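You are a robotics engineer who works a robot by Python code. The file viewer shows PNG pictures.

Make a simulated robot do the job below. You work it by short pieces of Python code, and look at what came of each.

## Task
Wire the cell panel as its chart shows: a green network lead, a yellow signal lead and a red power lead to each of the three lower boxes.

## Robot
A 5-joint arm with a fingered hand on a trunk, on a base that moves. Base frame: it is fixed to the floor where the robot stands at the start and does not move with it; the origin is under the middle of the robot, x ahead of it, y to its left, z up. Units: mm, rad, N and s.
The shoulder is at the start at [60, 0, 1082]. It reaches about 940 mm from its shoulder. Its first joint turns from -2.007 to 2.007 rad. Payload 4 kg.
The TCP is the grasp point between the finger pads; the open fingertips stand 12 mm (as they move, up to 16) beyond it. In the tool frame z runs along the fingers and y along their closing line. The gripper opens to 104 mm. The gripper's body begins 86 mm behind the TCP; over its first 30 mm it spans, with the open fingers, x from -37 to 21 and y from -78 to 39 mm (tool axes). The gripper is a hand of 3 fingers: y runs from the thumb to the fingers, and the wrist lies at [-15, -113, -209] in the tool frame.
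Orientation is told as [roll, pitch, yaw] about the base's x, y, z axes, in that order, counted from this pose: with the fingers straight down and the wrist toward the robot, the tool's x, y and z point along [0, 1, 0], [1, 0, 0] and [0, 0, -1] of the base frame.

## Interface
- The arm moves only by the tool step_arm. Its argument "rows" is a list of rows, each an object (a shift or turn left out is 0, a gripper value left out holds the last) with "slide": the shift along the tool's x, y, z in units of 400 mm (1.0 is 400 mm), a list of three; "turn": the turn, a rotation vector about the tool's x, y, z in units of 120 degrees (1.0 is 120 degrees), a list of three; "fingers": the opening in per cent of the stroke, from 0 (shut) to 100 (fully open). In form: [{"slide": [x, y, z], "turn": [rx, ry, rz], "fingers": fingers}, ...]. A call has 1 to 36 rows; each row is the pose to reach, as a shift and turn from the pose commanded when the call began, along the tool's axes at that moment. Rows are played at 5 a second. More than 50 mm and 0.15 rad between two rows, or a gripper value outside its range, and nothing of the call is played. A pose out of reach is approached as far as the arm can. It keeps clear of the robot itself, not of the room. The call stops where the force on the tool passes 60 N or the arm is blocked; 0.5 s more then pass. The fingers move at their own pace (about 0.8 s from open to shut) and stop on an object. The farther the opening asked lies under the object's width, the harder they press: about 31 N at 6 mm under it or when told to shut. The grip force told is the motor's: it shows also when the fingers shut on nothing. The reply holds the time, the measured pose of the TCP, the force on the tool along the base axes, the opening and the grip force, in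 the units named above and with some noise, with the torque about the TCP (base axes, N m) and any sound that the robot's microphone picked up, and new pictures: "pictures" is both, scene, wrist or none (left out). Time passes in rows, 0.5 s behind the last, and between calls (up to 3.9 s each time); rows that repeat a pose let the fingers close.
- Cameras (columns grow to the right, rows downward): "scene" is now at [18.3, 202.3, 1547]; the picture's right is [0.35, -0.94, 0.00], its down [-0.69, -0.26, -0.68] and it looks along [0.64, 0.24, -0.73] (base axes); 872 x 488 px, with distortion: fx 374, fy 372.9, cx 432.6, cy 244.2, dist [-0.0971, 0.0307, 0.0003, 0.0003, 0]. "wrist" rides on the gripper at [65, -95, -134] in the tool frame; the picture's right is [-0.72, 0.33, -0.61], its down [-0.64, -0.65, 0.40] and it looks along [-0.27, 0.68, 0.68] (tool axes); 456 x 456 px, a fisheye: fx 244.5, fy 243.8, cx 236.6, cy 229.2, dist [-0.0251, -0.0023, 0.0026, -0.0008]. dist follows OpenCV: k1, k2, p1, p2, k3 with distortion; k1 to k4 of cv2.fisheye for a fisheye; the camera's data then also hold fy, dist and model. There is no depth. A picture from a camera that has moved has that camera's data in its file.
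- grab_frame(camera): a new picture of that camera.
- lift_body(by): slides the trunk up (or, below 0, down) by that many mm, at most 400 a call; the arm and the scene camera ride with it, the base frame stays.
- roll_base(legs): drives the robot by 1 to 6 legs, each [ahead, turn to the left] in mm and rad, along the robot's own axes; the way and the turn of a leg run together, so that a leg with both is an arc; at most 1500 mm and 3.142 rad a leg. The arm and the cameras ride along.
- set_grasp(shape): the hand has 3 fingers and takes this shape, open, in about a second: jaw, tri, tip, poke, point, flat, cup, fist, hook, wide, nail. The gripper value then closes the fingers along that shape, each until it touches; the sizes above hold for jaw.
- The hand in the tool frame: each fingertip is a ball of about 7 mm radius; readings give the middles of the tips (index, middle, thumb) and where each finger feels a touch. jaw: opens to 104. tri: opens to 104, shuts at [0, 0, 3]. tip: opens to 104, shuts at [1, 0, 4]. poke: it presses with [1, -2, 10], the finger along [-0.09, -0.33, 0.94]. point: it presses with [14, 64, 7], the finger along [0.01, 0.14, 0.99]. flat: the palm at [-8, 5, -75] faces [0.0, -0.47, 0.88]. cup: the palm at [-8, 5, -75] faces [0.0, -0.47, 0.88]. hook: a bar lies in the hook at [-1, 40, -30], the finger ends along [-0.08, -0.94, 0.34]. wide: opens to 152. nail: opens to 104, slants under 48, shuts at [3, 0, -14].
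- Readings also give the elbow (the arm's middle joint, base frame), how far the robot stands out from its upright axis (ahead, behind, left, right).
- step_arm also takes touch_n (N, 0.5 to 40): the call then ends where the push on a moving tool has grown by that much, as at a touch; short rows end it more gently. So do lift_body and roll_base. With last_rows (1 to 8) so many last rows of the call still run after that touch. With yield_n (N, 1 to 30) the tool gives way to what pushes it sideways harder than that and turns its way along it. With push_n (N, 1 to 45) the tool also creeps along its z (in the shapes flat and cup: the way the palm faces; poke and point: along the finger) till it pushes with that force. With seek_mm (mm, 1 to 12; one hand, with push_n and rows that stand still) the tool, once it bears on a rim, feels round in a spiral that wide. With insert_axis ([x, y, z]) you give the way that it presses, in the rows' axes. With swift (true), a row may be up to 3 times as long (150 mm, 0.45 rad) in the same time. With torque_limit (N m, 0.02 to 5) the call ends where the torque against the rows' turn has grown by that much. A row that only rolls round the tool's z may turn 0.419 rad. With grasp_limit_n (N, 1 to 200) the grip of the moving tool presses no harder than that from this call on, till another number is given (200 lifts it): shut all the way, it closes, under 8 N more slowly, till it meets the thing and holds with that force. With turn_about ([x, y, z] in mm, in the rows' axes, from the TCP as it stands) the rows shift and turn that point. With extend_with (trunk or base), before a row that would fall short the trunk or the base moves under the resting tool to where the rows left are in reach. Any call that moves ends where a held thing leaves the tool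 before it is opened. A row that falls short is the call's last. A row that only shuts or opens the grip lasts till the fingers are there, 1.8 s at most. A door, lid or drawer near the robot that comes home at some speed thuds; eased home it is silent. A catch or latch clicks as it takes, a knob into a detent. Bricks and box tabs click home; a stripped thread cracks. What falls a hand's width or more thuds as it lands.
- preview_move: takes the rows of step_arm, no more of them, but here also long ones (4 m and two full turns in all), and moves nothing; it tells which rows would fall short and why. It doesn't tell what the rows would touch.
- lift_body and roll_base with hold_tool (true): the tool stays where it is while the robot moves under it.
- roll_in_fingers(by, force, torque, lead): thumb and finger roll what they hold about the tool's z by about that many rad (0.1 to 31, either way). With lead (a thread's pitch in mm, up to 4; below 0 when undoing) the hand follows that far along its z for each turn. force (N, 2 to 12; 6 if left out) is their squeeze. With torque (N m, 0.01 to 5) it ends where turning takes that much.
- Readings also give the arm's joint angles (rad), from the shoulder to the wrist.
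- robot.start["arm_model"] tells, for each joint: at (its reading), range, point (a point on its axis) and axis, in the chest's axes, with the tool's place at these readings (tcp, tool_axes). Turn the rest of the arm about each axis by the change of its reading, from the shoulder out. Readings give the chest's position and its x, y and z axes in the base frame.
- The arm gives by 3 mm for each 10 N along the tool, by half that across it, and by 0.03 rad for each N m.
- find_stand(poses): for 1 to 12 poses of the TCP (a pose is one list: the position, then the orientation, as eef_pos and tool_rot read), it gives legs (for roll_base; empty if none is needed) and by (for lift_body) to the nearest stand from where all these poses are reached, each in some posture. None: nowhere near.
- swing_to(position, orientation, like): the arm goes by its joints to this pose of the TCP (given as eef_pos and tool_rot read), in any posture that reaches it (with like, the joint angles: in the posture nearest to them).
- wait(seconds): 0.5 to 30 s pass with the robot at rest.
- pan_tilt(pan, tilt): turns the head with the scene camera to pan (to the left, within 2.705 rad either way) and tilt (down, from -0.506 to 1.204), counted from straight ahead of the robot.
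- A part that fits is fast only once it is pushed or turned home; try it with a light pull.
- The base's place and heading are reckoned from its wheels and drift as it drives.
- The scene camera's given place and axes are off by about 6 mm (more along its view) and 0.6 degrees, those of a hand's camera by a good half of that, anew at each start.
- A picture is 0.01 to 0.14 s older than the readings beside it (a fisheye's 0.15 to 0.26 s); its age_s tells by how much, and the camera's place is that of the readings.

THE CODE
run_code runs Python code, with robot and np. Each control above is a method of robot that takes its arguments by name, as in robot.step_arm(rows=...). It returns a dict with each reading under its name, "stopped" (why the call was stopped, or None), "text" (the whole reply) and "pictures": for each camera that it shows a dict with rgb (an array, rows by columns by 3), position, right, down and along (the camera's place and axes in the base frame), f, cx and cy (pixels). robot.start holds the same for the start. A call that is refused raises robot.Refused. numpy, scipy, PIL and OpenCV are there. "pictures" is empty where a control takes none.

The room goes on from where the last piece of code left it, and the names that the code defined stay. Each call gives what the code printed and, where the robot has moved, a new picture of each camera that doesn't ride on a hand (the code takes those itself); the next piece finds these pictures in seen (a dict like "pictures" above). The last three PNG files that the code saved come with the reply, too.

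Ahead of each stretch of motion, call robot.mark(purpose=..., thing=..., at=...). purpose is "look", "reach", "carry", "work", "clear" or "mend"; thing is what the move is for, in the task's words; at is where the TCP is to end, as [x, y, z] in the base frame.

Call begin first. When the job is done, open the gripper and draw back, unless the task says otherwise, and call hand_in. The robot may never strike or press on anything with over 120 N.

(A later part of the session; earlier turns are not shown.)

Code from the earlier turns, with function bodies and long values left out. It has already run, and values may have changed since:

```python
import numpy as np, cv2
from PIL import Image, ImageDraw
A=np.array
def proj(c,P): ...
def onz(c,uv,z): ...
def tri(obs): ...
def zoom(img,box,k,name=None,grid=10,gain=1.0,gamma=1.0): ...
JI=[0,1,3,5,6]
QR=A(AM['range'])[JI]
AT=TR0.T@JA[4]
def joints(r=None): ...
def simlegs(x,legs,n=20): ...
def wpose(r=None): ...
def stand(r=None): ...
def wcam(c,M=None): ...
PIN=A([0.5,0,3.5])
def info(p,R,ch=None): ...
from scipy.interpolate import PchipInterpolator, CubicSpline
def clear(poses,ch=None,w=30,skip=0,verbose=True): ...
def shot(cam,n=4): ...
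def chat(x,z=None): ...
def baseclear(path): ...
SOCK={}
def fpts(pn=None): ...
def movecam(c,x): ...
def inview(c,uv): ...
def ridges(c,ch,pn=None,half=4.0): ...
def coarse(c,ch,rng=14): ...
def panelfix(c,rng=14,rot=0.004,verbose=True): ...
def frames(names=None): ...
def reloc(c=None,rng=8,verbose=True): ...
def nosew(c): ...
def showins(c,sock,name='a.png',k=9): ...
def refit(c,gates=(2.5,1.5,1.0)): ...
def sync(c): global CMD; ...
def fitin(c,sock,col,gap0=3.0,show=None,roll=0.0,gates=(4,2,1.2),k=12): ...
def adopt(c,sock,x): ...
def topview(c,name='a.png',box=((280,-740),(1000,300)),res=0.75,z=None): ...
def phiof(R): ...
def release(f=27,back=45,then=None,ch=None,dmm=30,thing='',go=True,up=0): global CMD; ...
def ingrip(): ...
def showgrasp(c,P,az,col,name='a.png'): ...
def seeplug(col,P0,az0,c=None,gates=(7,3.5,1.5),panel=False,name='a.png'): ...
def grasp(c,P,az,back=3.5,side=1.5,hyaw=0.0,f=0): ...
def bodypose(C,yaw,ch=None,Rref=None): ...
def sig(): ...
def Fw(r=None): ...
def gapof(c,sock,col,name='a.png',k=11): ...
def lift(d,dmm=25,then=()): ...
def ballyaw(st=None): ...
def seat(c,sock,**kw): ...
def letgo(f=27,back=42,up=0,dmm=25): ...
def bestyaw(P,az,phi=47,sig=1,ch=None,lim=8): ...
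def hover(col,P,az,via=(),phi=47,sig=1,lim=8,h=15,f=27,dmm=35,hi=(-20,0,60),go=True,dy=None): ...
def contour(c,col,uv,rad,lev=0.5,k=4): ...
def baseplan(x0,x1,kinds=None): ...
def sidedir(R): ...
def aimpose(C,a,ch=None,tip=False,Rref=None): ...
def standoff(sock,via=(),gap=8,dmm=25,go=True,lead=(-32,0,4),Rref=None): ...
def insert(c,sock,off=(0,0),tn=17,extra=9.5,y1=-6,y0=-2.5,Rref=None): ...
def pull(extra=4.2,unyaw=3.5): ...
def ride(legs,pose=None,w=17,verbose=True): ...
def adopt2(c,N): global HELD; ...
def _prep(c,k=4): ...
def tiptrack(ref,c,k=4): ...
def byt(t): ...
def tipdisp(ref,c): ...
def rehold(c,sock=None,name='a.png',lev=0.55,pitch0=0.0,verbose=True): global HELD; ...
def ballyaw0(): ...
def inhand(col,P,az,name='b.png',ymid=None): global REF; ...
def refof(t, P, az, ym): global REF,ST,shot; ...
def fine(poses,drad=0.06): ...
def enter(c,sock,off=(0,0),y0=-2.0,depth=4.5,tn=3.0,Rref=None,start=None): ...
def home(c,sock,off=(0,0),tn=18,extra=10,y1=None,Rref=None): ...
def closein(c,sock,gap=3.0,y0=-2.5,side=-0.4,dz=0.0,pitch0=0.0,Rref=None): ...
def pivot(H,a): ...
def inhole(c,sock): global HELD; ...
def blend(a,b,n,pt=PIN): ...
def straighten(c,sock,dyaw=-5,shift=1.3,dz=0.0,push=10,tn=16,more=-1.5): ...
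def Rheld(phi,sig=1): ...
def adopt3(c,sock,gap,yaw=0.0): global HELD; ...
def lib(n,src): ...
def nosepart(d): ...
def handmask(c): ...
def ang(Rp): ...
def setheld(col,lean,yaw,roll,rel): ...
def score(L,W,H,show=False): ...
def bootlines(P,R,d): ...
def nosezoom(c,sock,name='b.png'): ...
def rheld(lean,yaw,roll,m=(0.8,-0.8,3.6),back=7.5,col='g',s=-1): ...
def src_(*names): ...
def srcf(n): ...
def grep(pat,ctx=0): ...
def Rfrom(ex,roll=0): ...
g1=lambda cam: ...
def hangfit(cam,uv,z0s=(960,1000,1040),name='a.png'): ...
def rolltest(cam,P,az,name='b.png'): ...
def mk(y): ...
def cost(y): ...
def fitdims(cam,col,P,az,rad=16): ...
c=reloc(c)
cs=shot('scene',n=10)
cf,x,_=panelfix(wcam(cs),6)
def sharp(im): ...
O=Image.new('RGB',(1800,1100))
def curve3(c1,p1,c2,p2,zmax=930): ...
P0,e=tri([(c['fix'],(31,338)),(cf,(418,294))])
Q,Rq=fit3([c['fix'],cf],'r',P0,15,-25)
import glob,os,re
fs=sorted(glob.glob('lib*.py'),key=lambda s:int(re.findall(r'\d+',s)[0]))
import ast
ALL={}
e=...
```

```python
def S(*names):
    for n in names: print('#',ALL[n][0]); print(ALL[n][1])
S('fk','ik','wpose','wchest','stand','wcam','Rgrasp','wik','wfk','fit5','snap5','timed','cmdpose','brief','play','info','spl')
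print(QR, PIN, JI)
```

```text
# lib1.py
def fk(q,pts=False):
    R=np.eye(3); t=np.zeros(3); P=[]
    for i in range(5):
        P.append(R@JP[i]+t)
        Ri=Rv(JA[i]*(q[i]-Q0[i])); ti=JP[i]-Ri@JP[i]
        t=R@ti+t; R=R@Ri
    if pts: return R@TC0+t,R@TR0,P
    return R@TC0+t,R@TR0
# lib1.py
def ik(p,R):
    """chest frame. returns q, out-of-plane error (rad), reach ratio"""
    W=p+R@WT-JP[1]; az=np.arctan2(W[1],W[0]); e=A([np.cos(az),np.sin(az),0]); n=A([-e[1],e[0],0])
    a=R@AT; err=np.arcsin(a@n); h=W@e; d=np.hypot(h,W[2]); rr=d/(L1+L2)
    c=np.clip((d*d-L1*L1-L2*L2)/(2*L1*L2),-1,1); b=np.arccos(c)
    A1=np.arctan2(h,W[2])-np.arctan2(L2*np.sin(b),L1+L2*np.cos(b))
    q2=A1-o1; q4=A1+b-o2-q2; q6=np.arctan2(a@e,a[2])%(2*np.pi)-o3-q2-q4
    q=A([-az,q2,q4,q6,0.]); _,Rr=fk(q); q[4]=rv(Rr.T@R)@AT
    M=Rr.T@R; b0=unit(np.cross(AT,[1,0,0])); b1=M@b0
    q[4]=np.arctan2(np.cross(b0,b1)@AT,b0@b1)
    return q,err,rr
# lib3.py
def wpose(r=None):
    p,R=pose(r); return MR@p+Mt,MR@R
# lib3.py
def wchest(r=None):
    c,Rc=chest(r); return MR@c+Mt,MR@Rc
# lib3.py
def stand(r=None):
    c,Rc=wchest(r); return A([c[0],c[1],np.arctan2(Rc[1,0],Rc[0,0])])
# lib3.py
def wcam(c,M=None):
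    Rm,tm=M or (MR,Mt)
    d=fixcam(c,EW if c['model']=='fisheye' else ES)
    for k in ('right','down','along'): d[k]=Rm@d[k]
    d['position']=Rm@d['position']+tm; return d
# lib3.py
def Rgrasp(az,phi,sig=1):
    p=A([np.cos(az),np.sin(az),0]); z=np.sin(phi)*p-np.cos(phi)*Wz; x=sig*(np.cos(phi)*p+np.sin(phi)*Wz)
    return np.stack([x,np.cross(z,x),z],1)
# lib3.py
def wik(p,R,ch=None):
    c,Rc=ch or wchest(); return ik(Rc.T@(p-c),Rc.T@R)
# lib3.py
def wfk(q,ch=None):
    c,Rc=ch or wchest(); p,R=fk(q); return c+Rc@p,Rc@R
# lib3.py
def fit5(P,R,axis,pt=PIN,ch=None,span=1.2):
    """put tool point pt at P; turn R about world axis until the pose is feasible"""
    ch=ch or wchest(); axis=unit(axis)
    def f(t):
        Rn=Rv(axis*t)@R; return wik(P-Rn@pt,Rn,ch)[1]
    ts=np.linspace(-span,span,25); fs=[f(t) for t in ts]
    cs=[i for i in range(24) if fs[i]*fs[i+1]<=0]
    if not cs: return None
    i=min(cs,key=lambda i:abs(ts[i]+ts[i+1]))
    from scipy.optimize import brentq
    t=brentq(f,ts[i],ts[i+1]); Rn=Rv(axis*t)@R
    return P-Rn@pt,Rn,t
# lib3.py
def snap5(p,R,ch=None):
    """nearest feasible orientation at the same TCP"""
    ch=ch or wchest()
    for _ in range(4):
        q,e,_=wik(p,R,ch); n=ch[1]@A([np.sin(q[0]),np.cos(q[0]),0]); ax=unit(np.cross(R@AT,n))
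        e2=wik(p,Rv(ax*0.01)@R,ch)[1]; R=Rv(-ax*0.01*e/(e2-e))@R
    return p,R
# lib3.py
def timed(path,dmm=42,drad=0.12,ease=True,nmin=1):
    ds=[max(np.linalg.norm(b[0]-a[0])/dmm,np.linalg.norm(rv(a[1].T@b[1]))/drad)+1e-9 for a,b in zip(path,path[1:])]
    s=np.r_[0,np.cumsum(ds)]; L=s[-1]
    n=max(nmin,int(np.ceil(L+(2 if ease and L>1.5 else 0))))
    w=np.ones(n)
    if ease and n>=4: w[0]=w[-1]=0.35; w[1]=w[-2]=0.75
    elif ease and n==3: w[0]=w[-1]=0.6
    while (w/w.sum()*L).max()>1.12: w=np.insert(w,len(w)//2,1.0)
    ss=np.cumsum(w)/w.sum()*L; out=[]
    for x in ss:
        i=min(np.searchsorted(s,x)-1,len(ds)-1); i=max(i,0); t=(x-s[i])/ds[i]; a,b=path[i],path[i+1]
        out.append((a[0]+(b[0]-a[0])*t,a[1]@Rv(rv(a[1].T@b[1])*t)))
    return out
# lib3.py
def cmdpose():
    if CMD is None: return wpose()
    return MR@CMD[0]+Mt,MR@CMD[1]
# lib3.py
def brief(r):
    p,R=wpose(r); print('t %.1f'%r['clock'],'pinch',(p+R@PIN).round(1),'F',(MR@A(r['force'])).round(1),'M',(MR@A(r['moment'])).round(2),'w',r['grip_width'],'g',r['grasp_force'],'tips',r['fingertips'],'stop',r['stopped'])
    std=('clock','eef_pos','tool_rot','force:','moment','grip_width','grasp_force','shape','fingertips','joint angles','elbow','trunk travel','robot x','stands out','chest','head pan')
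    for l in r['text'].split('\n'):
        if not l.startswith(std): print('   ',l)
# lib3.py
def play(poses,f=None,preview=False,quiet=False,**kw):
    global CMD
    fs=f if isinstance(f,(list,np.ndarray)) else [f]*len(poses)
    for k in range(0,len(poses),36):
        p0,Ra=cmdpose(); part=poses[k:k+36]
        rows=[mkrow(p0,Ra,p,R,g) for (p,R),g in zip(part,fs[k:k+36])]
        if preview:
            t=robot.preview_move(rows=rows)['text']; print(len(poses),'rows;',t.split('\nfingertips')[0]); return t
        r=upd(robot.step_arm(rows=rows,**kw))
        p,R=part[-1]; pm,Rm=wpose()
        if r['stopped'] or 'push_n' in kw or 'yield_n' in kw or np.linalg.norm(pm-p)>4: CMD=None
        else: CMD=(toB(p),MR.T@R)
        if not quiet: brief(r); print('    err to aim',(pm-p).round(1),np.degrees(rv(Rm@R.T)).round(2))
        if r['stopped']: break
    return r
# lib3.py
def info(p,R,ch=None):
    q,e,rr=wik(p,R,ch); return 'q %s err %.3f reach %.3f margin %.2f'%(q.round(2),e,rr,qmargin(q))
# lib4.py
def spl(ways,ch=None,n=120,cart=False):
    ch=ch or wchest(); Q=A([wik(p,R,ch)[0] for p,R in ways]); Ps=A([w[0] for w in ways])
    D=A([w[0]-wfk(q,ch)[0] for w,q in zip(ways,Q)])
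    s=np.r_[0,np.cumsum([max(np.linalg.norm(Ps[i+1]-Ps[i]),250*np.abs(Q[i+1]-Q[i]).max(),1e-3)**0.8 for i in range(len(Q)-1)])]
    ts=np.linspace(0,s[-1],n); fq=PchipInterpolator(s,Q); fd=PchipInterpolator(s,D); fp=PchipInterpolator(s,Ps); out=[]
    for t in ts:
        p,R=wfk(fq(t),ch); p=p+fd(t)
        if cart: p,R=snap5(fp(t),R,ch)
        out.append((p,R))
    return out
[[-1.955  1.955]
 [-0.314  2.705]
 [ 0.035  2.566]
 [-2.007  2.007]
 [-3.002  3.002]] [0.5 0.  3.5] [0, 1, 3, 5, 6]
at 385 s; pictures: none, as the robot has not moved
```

```python
S('obstacles','handsph','clear','holdpose','chat','baseclear','drive','legs2','ride','hover','bestyaw','flatpose','leanof','turnflat','descend','shut','inhand','lift')
```

```text
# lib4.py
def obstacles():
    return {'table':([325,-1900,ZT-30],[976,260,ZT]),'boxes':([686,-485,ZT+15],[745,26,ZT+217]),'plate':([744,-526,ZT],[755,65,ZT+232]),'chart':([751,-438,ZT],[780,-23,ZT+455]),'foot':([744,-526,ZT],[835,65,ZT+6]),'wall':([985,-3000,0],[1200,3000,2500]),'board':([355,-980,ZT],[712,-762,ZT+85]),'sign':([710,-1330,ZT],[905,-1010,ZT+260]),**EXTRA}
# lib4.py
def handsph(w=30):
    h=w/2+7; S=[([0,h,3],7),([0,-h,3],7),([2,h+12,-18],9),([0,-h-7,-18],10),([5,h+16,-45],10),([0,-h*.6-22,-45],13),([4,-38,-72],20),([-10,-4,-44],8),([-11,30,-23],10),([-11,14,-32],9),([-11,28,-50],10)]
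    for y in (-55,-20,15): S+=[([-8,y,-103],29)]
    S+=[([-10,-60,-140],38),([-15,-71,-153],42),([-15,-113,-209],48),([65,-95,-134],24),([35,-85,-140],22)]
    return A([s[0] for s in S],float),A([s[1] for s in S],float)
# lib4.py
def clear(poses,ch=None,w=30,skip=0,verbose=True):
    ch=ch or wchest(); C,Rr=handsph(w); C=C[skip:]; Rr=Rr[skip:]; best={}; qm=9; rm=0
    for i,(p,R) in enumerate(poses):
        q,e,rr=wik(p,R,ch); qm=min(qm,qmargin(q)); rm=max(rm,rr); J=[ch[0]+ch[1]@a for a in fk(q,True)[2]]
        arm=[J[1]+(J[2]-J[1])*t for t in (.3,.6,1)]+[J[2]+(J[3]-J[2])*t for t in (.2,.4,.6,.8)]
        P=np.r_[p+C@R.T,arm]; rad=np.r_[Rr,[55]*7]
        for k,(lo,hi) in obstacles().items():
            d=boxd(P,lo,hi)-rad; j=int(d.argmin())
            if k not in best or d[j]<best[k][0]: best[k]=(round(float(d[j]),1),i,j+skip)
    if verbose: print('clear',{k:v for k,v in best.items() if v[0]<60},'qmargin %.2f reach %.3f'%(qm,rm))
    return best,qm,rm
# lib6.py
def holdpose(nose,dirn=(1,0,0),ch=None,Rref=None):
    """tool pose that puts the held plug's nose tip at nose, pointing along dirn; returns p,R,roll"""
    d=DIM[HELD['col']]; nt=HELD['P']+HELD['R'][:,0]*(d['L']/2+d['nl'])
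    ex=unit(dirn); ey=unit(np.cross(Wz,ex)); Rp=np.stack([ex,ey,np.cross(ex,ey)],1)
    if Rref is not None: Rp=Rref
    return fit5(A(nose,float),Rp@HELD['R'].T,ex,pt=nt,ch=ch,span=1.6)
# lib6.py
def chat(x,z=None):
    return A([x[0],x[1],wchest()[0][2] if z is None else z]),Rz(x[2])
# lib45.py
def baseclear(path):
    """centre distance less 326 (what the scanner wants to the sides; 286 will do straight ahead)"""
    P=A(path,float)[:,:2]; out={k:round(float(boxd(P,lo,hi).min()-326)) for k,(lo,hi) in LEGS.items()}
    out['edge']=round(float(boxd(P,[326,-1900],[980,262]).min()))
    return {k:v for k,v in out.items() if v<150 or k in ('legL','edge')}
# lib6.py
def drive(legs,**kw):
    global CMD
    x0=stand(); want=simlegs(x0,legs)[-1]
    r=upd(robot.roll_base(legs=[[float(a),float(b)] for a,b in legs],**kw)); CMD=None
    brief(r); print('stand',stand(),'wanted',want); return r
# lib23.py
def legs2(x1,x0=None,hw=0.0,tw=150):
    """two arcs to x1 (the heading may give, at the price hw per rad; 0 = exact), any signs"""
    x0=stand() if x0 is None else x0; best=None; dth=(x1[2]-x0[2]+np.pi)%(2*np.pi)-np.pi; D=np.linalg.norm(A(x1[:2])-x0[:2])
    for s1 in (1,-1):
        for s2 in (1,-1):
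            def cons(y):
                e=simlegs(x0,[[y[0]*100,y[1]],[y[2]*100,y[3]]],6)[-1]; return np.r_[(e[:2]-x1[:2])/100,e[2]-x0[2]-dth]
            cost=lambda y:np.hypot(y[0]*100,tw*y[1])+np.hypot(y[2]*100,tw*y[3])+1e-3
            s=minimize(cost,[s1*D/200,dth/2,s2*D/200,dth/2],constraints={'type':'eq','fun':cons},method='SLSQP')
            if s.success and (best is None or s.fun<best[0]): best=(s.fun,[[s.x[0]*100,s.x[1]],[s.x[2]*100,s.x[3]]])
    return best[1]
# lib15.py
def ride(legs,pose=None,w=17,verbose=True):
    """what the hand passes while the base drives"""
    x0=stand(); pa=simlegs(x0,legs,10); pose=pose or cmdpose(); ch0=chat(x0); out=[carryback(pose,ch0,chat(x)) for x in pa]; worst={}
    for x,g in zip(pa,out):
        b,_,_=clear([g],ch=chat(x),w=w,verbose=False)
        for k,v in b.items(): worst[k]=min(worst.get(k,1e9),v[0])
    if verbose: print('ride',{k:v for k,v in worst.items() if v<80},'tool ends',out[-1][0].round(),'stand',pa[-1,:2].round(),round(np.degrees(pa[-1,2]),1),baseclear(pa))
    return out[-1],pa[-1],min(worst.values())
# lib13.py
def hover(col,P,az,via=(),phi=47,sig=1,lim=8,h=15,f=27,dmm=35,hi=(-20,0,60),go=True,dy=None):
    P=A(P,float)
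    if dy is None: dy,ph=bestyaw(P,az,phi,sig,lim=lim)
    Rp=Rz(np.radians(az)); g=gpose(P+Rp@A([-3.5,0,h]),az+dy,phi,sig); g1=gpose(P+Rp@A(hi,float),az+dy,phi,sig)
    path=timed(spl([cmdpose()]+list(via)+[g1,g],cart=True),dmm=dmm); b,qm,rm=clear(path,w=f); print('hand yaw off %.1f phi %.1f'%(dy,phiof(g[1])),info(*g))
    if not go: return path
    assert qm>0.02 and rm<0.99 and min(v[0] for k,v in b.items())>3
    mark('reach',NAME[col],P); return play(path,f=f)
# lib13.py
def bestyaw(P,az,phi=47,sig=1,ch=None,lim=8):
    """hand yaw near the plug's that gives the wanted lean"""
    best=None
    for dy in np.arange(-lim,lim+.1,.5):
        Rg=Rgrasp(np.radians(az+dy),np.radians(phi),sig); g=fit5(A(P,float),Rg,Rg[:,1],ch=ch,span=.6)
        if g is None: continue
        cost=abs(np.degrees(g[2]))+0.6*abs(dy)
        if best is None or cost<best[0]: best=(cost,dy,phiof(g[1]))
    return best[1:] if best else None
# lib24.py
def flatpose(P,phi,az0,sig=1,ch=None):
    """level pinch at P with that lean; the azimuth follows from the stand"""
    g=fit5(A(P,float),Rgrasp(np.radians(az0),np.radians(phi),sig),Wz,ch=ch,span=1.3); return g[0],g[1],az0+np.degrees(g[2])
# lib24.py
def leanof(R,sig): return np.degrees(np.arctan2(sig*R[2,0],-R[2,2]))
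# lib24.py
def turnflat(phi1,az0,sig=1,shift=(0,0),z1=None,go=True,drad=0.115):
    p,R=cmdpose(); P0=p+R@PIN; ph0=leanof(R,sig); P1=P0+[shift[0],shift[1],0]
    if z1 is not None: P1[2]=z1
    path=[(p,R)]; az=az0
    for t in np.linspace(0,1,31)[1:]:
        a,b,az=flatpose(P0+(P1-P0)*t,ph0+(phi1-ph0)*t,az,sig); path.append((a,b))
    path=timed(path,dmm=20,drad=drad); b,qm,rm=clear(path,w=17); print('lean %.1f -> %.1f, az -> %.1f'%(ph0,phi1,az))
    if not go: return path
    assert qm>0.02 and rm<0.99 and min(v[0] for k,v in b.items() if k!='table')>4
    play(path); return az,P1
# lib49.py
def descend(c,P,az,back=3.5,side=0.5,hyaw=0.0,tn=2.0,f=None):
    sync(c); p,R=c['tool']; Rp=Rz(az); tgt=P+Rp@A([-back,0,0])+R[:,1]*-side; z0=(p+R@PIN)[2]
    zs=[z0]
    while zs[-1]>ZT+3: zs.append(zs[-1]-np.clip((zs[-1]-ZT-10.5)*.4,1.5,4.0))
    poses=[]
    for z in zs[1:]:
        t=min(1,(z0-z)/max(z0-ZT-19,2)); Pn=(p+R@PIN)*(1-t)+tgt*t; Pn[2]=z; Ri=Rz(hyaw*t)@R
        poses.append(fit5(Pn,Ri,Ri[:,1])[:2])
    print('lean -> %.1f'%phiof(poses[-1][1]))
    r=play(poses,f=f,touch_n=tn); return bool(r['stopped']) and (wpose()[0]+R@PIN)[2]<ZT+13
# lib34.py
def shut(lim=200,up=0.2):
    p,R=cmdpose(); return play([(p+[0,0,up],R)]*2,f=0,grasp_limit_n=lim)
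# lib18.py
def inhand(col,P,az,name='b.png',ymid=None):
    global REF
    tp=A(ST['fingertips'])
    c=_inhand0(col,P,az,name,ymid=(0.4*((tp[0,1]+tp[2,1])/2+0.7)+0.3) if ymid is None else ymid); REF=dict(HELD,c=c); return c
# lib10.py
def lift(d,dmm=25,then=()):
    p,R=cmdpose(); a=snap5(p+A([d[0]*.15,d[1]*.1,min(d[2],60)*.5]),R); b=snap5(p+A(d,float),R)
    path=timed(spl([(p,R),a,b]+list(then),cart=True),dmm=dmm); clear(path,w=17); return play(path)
at 385 s; pictures: none, as the robot has not moved
```

```python
S('aimpose','sidedir','sig','standoff','tosock','rehold','refitr','enter','home','pull','gapof','nosew','nosestate','losfix','pivot','inhole','adopt2','heldinfo','fakeheld','upright','Fw')
```

```text
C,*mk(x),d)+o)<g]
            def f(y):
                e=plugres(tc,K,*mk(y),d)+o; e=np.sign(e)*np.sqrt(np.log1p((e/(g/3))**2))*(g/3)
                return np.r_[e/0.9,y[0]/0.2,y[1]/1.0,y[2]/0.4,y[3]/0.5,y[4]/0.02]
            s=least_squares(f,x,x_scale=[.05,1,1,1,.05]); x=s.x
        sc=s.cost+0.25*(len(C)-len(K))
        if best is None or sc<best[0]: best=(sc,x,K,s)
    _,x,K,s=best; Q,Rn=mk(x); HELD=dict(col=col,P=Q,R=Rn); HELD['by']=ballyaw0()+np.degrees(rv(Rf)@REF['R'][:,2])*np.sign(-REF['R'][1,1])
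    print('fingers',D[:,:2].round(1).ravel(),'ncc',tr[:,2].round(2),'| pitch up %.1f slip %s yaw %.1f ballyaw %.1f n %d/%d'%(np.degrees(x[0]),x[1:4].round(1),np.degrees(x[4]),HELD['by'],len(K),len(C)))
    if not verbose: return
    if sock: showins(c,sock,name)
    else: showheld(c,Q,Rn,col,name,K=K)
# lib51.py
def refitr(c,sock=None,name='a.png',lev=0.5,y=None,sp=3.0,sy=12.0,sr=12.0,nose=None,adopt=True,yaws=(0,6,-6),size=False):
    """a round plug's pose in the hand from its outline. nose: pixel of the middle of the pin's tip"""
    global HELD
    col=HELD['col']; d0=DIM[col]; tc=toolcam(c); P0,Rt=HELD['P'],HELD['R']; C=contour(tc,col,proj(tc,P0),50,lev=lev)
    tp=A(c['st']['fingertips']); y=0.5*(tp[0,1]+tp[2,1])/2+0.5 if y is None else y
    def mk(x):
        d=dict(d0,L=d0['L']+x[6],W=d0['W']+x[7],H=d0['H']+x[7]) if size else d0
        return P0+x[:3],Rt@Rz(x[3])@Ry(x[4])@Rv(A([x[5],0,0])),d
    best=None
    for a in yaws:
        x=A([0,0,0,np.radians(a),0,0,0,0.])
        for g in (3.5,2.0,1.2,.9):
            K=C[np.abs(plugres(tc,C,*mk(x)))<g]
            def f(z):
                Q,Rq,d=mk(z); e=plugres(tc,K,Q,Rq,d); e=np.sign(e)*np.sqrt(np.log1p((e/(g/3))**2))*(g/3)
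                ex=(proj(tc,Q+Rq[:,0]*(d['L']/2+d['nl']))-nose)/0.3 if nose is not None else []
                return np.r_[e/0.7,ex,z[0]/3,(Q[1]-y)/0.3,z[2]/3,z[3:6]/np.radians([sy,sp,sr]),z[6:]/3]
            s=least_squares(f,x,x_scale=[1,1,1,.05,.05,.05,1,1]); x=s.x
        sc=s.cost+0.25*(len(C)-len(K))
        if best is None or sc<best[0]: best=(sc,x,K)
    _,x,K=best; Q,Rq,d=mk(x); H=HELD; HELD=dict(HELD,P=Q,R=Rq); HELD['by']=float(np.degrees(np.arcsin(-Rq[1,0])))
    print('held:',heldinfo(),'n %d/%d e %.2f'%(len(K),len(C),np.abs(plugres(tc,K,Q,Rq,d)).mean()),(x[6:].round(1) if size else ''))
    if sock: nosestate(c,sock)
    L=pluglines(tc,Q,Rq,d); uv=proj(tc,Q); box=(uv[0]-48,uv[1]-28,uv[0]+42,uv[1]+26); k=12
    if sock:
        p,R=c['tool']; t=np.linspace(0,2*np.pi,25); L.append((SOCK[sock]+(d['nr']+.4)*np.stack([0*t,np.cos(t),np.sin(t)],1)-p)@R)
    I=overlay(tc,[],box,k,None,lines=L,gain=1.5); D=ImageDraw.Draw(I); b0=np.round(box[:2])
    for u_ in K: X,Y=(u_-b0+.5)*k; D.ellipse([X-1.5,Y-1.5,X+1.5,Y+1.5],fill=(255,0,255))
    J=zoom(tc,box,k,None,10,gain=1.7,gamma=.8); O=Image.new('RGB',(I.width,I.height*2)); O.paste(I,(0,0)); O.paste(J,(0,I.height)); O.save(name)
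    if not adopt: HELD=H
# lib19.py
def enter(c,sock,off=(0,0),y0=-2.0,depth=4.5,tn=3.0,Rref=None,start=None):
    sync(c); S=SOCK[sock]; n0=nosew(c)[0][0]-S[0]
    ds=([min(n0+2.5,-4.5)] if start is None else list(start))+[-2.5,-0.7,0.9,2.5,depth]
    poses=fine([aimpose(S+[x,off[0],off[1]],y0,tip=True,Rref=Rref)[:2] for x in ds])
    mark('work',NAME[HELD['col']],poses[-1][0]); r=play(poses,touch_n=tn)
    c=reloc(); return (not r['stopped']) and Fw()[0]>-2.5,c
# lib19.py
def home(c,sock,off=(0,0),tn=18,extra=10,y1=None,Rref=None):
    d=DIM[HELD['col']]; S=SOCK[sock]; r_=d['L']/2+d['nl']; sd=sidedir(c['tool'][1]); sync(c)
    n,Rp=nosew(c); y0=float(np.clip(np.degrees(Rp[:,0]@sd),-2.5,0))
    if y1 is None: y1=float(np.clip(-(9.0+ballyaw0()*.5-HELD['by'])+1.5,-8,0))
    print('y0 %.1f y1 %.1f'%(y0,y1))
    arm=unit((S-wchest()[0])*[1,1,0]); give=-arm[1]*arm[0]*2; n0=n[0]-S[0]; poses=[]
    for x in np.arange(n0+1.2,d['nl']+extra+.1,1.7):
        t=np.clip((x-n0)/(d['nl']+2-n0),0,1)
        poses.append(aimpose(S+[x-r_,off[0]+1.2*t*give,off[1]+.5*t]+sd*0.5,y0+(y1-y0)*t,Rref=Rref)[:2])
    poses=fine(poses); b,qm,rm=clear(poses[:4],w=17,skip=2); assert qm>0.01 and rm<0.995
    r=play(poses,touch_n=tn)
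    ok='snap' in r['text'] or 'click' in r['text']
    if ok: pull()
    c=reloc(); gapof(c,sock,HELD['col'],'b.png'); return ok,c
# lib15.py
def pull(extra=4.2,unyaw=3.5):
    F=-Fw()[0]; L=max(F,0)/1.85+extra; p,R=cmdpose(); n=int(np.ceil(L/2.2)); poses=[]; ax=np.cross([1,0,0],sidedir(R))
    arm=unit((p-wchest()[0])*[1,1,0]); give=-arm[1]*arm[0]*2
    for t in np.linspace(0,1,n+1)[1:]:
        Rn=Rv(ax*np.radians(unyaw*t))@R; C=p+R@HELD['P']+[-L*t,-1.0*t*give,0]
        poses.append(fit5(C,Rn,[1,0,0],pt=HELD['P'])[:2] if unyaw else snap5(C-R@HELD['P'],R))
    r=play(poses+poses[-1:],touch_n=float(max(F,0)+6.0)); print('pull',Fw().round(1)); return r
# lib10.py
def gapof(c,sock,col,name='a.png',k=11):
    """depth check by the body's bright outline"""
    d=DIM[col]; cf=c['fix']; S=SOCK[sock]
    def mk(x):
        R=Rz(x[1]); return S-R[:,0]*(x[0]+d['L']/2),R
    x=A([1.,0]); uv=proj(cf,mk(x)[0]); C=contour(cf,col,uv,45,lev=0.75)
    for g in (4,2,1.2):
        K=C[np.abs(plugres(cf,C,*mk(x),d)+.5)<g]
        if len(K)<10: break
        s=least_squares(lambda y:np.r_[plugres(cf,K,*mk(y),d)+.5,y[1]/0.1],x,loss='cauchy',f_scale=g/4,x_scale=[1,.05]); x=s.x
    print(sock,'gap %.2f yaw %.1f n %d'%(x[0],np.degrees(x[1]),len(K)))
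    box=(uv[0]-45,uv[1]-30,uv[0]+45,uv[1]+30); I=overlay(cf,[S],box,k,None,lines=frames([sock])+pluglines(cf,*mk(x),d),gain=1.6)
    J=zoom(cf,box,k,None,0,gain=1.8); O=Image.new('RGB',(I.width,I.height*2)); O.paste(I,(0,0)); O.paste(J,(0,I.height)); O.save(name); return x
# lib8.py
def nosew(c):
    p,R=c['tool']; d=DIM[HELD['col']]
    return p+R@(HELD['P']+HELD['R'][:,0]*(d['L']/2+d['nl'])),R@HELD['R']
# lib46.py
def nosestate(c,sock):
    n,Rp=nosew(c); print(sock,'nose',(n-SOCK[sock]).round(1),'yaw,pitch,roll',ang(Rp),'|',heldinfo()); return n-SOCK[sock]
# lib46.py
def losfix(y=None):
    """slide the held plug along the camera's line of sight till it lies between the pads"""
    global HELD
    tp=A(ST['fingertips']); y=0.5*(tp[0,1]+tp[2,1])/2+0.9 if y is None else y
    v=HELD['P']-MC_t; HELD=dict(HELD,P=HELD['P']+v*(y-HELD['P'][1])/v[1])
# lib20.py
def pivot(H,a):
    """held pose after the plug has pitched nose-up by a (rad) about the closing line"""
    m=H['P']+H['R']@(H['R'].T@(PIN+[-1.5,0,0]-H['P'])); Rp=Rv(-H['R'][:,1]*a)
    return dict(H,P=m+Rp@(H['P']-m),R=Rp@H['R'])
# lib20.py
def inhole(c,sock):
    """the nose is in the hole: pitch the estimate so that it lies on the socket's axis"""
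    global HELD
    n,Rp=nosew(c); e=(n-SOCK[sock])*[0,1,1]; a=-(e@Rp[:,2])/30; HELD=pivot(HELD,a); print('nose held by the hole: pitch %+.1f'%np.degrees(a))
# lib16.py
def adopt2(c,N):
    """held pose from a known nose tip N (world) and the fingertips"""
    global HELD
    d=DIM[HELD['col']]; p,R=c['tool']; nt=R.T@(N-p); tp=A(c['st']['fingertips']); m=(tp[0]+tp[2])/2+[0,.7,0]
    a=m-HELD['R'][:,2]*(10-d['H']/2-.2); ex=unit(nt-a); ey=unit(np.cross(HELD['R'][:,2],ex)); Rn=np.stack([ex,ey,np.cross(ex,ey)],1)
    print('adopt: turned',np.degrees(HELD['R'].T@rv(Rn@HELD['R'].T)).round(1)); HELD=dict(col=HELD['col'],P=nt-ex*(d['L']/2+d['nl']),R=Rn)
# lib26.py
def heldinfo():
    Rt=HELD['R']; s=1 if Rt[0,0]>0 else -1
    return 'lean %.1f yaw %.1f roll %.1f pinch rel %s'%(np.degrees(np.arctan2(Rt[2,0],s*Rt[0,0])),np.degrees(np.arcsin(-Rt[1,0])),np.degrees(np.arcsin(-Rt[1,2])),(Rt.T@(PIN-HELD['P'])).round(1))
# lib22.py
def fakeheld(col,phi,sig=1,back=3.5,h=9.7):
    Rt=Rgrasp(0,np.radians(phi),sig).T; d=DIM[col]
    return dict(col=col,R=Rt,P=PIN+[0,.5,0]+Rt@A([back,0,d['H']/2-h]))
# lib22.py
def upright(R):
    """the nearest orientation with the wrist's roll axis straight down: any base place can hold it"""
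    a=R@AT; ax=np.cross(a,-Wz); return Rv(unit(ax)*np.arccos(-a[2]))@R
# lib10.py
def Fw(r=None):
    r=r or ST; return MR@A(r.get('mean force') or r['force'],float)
at 385 s; pictures: none, as the robot has not moved
```

```python
S('seeplug','fit3','pose5','betaof','key5','path5','rel5','away','look','reloc','slidefor','nudge','tug','aim2','enterg','levelphi','fine','plugdir','sceneloc')
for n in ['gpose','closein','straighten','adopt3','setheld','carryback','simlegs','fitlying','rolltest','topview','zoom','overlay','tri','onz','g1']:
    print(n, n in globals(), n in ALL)
```

```text
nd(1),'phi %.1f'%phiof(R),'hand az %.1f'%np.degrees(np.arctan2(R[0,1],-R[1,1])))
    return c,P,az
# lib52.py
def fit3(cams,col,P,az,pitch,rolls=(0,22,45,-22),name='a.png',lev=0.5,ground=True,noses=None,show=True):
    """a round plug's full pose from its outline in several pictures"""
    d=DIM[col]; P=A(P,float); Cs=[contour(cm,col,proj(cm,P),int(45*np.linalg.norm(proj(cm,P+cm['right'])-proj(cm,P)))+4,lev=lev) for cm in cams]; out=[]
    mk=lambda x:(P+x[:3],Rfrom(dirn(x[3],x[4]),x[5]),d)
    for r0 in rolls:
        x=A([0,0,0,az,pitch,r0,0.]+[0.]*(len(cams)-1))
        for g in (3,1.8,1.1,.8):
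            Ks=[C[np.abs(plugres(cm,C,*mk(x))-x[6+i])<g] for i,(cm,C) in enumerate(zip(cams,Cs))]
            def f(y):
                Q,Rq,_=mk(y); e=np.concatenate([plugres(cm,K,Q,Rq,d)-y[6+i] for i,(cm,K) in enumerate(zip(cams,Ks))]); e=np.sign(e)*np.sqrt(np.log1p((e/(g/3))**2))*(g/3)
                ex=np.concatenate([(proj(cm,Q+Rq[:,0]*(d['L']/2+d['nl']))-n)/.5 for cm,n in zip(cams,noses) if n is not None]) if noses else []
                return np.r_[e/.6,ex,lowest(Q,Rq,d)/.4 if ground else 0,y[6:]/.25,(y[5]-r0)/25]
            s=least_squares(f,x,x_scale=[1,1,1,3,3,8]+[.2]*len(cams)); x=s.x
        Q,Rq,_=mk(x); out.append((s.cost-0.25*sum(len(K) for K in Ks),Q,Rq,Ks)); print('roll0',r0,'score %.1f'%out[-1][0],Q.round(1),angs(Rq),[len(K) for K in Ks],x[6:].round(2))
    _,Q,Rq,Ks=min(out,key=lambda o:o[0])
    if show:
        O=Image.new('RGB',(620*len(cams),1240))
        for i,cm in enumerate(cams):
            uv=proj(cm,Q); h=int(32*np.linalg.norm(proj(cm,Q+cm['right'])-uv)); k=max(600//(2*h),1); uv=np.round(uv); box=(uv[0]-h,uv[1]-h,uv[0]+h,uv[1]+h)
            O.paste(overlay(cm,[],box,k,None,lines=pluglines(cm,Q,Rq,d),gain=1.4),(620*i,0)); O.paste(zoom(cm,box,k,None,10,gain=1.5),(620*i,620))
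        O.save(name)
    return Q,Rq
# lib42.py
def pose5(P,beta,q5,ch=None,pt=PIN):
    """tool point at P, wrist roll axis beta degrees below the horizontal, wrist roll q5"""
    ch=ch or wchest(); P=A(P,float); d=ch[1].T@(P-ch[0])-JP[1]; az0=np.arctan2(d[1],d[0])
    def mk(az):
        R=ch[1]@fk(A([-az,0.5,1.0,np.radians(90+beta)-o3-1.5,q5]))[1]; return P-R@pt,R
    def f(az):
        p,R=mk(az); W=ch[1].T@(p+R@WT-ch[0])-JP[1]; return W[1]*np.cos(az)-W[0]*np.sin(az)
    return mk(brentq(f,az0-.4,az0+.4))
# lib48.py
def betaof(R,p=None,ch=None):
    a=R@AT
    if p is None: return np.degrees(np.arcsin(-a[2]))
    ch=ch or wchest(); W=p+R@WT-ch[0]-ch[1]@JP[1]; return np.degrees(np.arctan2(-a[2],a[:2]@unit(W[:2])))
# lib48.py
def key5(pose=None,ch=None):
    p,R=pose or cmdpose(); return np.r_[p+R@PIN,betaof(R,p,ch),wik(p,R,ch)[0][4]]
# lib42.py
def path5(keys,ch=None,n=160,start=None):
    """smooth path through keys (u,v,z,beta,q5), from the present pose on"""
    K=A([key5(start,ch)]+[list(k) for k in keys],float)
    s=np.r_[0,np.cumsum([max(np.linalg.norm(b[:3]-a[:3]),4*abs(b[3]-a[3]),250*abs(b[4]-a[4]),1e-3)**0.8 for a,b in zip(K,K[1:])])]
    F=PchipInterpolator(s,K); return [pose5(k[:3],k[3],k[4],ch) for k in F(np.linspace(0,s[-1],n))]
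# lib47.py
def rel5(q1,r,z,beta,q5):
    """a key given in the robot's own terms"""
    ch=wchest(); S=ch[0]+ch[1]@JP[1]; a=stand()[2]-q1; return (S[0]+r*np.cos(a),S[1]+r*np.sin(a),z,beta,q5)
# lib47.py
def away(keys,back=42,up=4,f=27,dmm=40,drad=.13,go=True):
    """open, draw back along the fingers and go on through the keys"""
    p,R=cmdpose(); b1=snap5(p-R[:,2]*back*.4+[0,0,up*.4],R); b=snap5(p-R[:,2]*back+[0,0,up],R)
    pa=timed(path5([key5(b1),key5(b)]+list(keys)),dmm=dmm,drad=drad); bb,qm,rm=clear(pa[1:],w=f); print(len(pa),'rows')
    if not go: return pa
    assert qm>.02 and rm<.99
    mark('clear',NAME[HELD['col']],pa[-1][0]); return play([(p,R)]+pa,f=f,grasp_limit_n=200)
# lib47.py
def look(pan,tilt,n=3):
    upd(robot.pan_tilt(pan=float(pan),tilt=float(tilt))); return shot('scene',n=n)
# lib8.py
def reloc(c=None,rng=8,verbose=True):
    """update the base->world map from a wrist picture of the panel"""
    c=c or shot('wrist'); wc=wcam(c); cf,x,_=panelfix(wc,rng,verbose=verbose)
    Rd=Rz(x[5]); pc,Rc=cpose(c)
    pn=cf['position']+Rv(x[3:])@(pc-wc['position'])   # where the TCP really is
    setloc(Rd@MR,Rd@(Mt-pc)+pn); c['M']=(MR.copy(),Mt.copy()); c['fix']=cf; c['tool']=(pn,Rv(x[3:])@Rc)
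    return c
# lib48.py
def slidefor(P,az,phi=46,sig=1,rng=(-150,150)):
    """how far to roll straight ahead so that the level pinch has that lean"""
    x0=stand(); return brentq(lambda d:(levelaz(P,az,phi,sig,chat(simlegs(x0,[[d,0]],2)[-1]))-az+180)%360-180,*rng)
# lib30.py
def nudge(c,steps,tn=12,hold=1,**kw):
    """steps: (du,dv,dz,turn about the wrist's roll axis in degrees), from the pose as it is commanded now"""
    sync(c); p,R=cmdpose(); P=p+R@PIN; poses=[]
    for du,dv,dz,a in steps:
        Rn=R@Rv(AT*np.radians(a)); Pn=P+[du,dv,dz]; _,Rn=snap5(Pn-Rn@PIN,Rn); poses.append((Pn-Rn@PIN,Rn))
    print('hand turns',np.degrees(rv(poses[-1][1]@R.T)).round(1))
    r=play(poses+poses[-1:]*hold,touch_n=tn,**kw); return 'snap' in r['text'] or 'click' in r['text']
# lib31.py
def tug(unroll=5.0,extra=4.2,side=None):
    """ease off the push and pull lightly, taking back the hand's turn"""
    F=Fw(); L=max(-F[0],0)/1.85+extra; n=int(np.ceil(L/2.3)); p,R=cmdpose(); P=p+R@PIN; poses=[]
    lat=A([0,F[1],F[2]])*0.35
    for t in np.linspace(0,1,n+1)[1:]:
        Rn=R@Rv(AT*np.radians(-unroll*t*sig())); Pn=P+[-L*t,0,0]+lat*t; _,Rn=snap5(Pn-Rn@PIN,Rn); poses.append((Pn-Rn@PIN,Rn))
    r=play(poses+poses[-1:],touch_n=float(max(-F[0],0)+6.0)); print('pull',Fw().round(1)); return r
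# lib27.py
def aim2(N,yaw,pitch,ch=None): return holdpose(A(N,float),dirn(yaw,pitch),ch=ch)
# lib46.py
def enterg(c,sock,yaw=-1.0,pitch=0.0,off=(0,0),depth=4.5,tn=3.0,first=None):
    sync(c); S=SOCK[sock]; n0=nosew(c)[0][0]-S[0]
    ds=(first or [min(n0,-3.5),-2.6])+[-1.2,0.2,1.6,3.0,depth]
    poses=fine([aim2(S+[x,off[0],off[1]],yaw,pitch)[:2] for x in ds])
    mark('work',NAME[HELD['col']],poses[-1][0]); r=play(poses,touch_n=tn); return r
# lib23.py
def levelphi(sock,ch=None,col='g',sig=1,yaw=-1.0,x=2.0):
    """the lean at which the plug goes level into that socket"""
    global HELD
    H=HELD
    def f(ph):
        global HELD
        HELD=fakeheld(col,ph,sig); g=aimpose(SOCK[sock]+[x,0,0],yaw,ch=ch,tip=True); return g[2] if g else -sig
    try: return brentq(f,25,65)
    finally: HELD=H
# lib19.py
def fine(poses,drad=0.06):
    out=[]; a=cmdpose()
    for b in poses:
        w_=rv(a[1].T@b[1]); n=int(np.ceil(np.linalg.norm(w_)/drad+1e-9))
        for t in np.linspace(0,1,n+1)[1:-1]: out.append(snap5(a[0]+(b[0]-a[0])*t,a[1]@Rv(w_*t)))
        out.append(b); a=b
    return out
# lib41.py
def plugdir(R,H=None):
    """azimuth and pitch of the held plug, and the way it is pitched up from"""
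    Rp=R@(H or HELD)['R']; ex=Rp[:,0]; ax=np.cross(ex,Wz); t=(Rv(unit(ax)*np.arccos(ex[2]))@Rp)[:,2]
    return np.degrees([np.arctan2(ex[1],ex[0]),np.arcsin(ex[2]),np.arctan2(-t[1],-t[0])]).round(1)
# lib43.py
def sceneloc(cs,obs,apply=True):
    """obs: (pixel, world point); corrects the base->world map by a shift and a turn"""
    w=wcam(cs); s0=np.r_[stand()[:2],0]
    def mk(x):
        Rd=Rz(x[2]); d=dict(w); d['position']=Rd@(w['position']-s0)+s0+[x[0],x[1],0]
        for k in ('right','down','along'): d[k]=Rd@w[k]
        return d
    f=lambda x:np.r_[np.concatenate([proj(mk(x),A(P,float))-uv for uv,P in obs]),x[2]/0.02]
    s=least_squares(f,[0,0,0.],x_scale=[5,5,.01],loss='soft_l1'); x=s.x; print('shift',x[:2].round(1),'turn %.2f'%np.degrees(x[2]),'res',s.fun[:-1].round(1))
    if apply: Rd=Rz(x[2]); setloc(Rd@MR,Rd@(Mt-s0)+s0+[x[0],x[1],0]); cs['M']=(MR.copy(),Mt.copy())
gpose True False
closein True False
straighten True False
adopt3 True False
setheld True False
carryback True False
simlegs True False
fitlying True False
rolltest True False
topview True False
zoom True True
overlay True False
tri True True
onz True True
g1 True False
at 385 s; pictures: none, as the robot has not moved
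```

```python
S('aimpose','sidedir','sig','standoff','tosock','seeplug','sync' if 'sync' in ALL else 'sig','topview' if 'topview' in ALL else 'sig')
print(len(fs),fs)
```

```text
# lib15.py
# lib15.py
    s=-R[:,1].copy(); s[0]=0; return unit(s)
# lib10.py
# lib15.py
# lib50.py
# lib25.py
# lib10.py
# lib10.py
53 ['lib0.py', 'lib1.py', 'lib2.py', 'lib3.py', 'lib4.py', 'lib5.py', 'lib6.py', 'lib7.py', 'lib8.py', 'lib9.py', 'lib10.py', 'lib11.py', 'lib12.py', 'lib13.py', 'lib14.py', 'lib15.py', 'lib16.py', 'lib17.py', 'lib18.py', 'lib19.py', 'lib20.py', 'lib21.py', 'lib22.py', 'lib23.py', 'lib24.py', 'lib25.py', 'lib26.py', 'lib27.py', 'lib28.py', 'lib29.py', 'lib30.py', 'lib31.py', 'lib32.py', 'lib33.py', 'lib34.py', 'lib35.py', 'lib36.py', 'lib37.py', 'lib38.py', 'lib39.py', 'lib40.py', 'lib41.py', 'lib42.py', 'lib43.py', 'lib44.py', 'lib45.py', 'lib46.py', 'lib47.py', 'lib48.py', 'lib49.py', 'lib50.py', 'lib51.py', 'lib52.py']
at 385 s; pictures: none, as the robot has not moved
```

```python
cs=shot('scene'); Image.fromarray(np.clip(cs['rgb'],0,255).astype('uint8')).resize((1744,976),Image.LANCZOS).save('a.png')
cw=shot('wrist'); Image.fromarray(np.clip(cw['rgb'],0,255).astype('uint8')).resize((1140,1140),Image.LANCZOS).save('b.png')
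print(stand(),wpose()[0],joints())
```

```text
[   3.248 -163.299   -1.587] [ 516.091 -500.587 1002.593] [-1.03   0.356  1.847  0.326  0.707]
at 385 s; pictures: a.png, b.png
```

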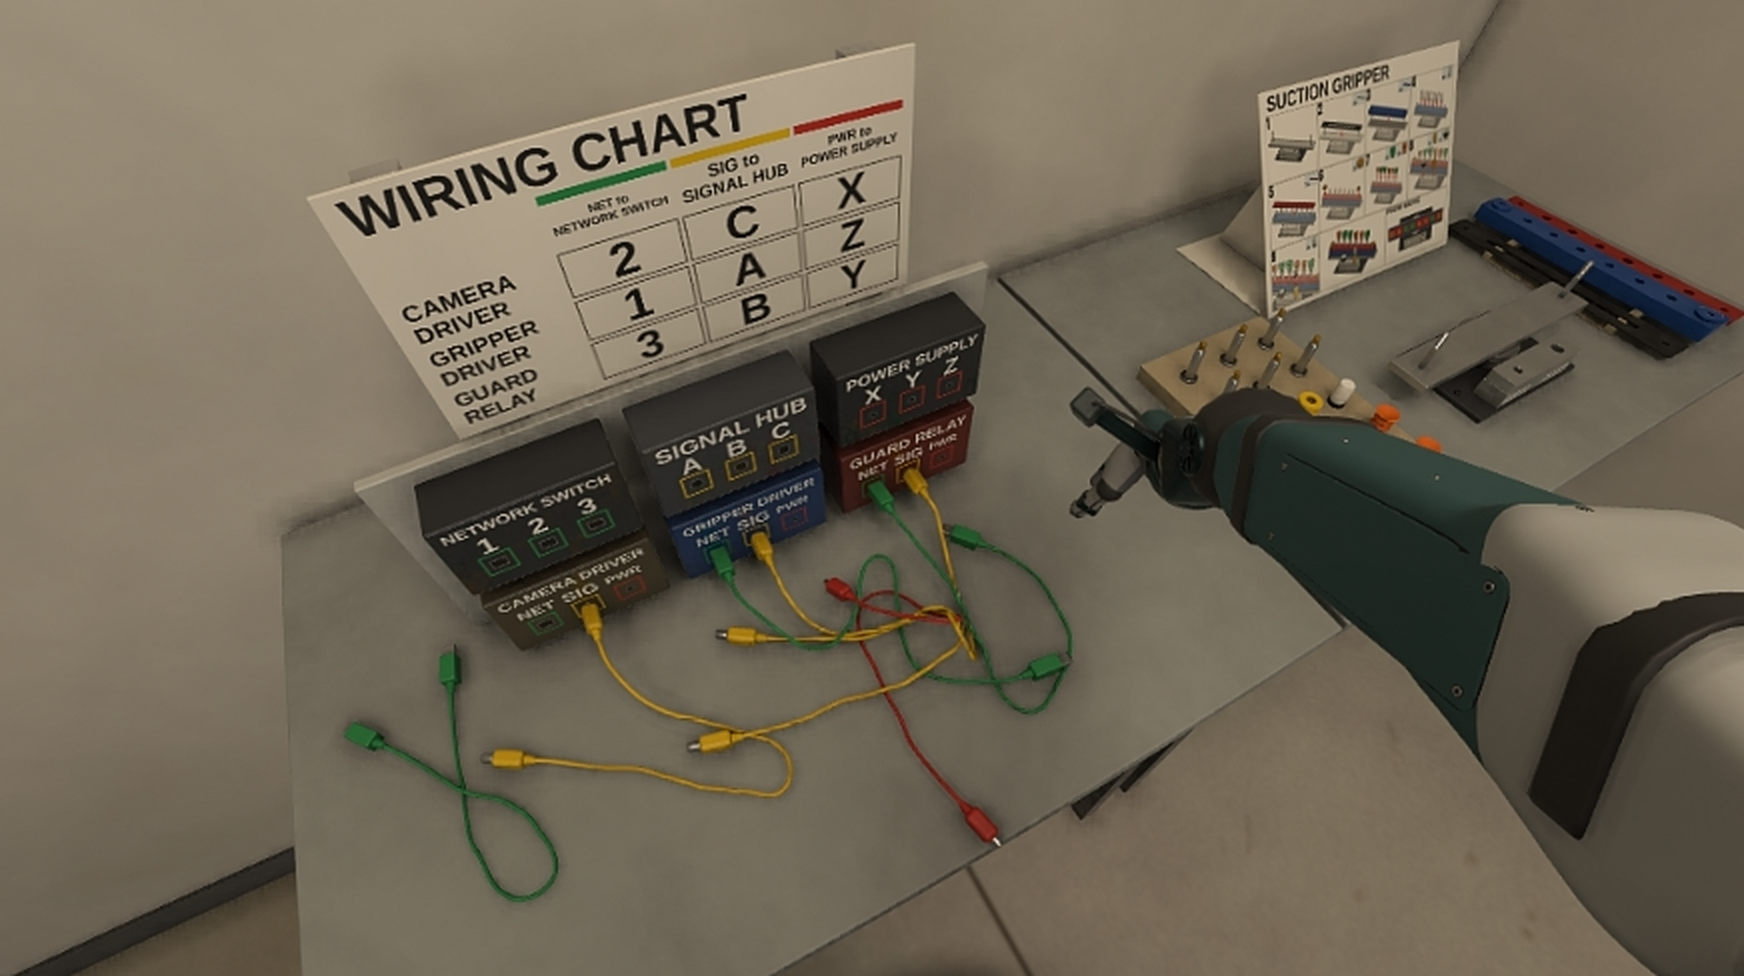

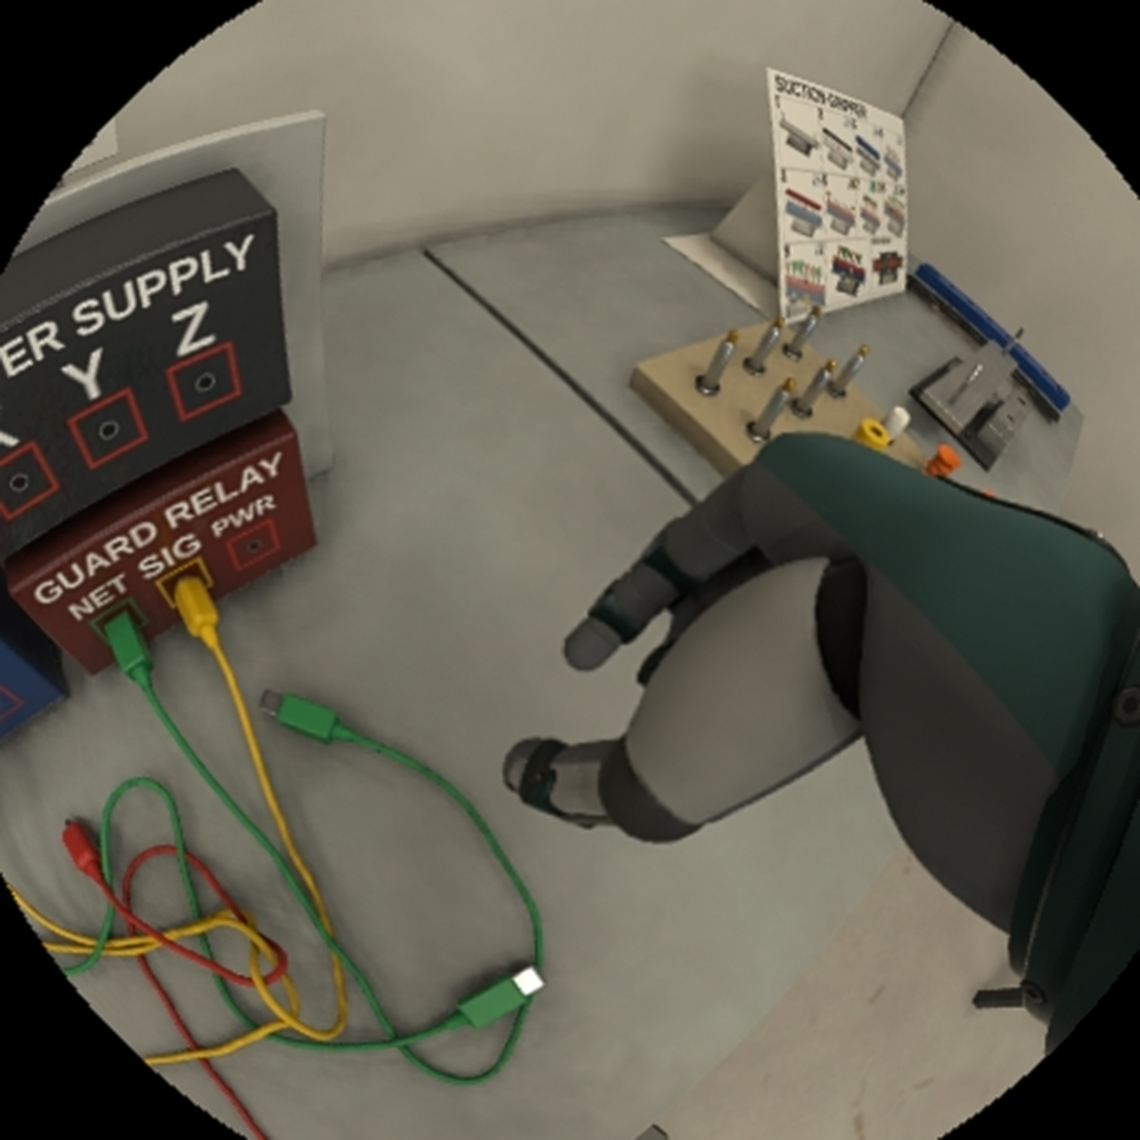

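```python
lib(53,'''
def freepinch(Q,ex,lean,back=3.5,ch=None,side=0.5,up=0.0):
    """pinch across a plug with axis ex (any pitch); the roll about the axis follows from the stand"""
    Rp=Rfrom(ex,0); Rt=Rp@Rgrasp(0,np.radians(lean),1)
    g=fit5(Q-ex*back+Rp[:,2]*up,Rt,ex,ch=ch,span=1.4); return g
''')
print(Q,angs(Rq),AT.round(3))
x0=stand()
for d in (0,-150,-250,-330,-400):
    x=simlegs(x0,[[d,0]],2)[-1]; ch=chat(x)
    for lean in (40,45,50):
        g=freepinch(Q,Rq[:,0],lean,ch=ch)
        HELD=fakeheld('r',lean,h=7.4); s=aimpose(SOCK['gripPWR']+[-6,0,0],-2.5,ch=ch,tip=True)
        b,qm,rm=clear([g[:2]],ch=ch,w=27,verbose=False); b2,qm2,rm2=clear([s[:2]],ch=ch,w=17,verbose=False)
        print(d,x[:2].round(),lean,'roll %.1f'%np.degrees(g[2]),info(*g[:2],ch),'| ins roll %.1f'%np.degrees(s[2]),info(*s[:2],ch),b2['table'][0],baseclear([x]))
```

```text
[ 609.517 -288.578  862.733] [ 18.5 -25.3  22.1] [0.    0.602 0.799]
0 [   3. -163.] 40 roll 41.0 q [-1.41  0.79  1.46  0.78  1.51] err -0.000 reach 0.812 margin 0.54 | ins roll 41.4 q [-1.46  0.68  1.69  0.25  1.93] err -0.000 reach 0.740 margin 0.50 25.6 {'legL': 191, 'edge': 323}
0 [   3. -163.] 45 roll 40.8 q [-1.42  0.75  1.55  0.66  1.57] err 0.000 reach 0.786 margin 0.54 | ins roll 43.3 q [-1.46  0.67  1.75  0.15  2.  ] err 0.000 reach 0.721 margin 0.49 23.0 {'legL': 191, 'edge': 323}
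0 [   3. -163.] 50 roll 41.0 q [-1.42  0.71  1.63  0.55  1.62] err -0.000 reach 0.760 margin 0.54 | ins roll 45.6 q [-1.46  0.67  1.79  0.05  2.08] err -0.000 reach 0.704 margin 0.49 20.3 {'legL': 191, 'edge': 323}
-150 [  6. -13.] 40 roll 38.5 q [-1.18  0.89  1.27  0.85  1.26] err 0.000 reach 0.864 margin 0.78 | ins roll 33.6 q [-1.23  0.75  1.57  0.28  1.66] err -0.000 reach 0.779 margin 0.72 29.3 {'legL': 100, 'barL': 121, 'edge': 320}
-150 [  6. -13.] 45 roll 36.5 q [-1.18  0.83  1.39  0.7   1.29] err 0.000 reach 0.833 margin 0.78 | ins roll 34.3 q [-1.23  0.74  1.63  0.16  1.72] err -0.000 reach 0.759 margin 0.72 27.4 {'legL': 100, 'barL': 121, 'edge': 320}
-150 [  6. -13.] 50 roll 34.6 q [-1.18  0.79  1.49  0.55  1.32] err 0.000 reach 0.802 margin 0.78 | ins roll 35.3 q [-1.23  0.73  1.69  0.05  1.79] err 0.000 reach 0.741 margin 0.72 24.9 {'legL': 100, 'barL': 121, 'edge': 320}
-250 [ 7. 87.] 40 roll 36.5 q [-1.04  1.02  1.01  0.95  1.1 ] err -0.000 reach 0.921 margin 0.91 | ins roll 28.2 q [-1.1   0.83  1.41  0.31  1.5 ] err 0.000 reach 0.826 margin 0.86 30.4 {'legL': 60, 'barL': 82, 'edge': 319}
-250 [ 7. 87.] 45 roll 32.8 q [-1.04  0.94  1.19  0.75  1.12] err 0.000 reach 0.884 margin 0.91 | ins roll 28.0 q [-1.1   0.82  1.49  0.18  1.56] err 0.000 reach 0.804 margin 0.86 30.4 {'legL': 60, 'barL': 82, 'edge': 319}
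-250 [ 7. 87.] 50 roll 28.8 q [-1.04  0.87  1.34  0.55  1.13] err 0.000 reach 0.847 margin 0.91 | ins roll 28.2 q [-1.1   0.81  1.55  0.06  1.61] err -0.000 reach 0.786 margin 0.86 28.4 {'legL': 60, 'barL': 82, 'edge': 319}
-330 [  8. 167.] 40 roll 34.5 q [-0.95  1.21  0.65  1.1   0.99] err -0.000 reach 0.976 margin 0.62 | ins roll 23.8 q [-1.    0.93  1.24  0.35  1.39] err -0.000 reach 0.872 margin 0.95 31.4 {'legL': 44, 'barL': 67, 'edge': 318}
-330 [  8. 167.] 45 roll 29.0 q [-0.95  1.06  0.95  0.81  0.99] err -0.000 reach 0.933 margin 0.92 | ins roll 22.9 q [-1.    0.91  1.33  0.21  1.43] err -0.000 reach 0.850 margin 0.95 31.5 {'legL': 44, 'barL': 67, 'edge': 318}
-330 [  8. 167.] 50 roll 22.1 q [-0.95  0.96  1.18  0.54  0.97] err -0.000 reach 0.886 margin 1.01 | ins roll 22.2 q [-1.    0.9   1.4   0.07  1.48] err 0.000 reach 0.830 margin 0.95 31.3 {'legL': 44, 'barL': 67, 'edge': 318}
-400 [ 10. 237.] 40 roll 32.4 q [-0.87  1.43  0.21  1.28  0.9 ] err -0.000 reach 1.029 margin 0.18 | ins roll 19.8 q [-0.93  1.05  1.03  0.4   1.29] err 0.000 reach 0.918 margin 0.99 32.3 {'legL': 42, 'barL': 65, 'edge': 316}
-400 [ 10. 237.] 45 roll 24.6 q [-0.87  1.22  0.65  0.9   0.88] err -0.000 reach 0.977 margin 0.61 | ins roll 18.1 q [-0.93  1.01  1.14  0.24  1.33] err -0.000 reach 0.895 margin 1.03 32.6 {'legL': 42, 'barL': 65, 'edge': 316}
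-400 [ 10. 237.] 50 roll 12.1 q [-0.87  1.04  1.06  0.44  0.81] err -0.000 reach 0.912 margin 1.03 | ins roll 16.6 q [-0.93  0.99  1.23  0.09  1.37] err -0.000 reach 0.875 margin 1.03 32.9 {'legL': 42, 'barL': 65, 'edge': 316}
at 385 s; pictures: none, as the robot has not moved
```

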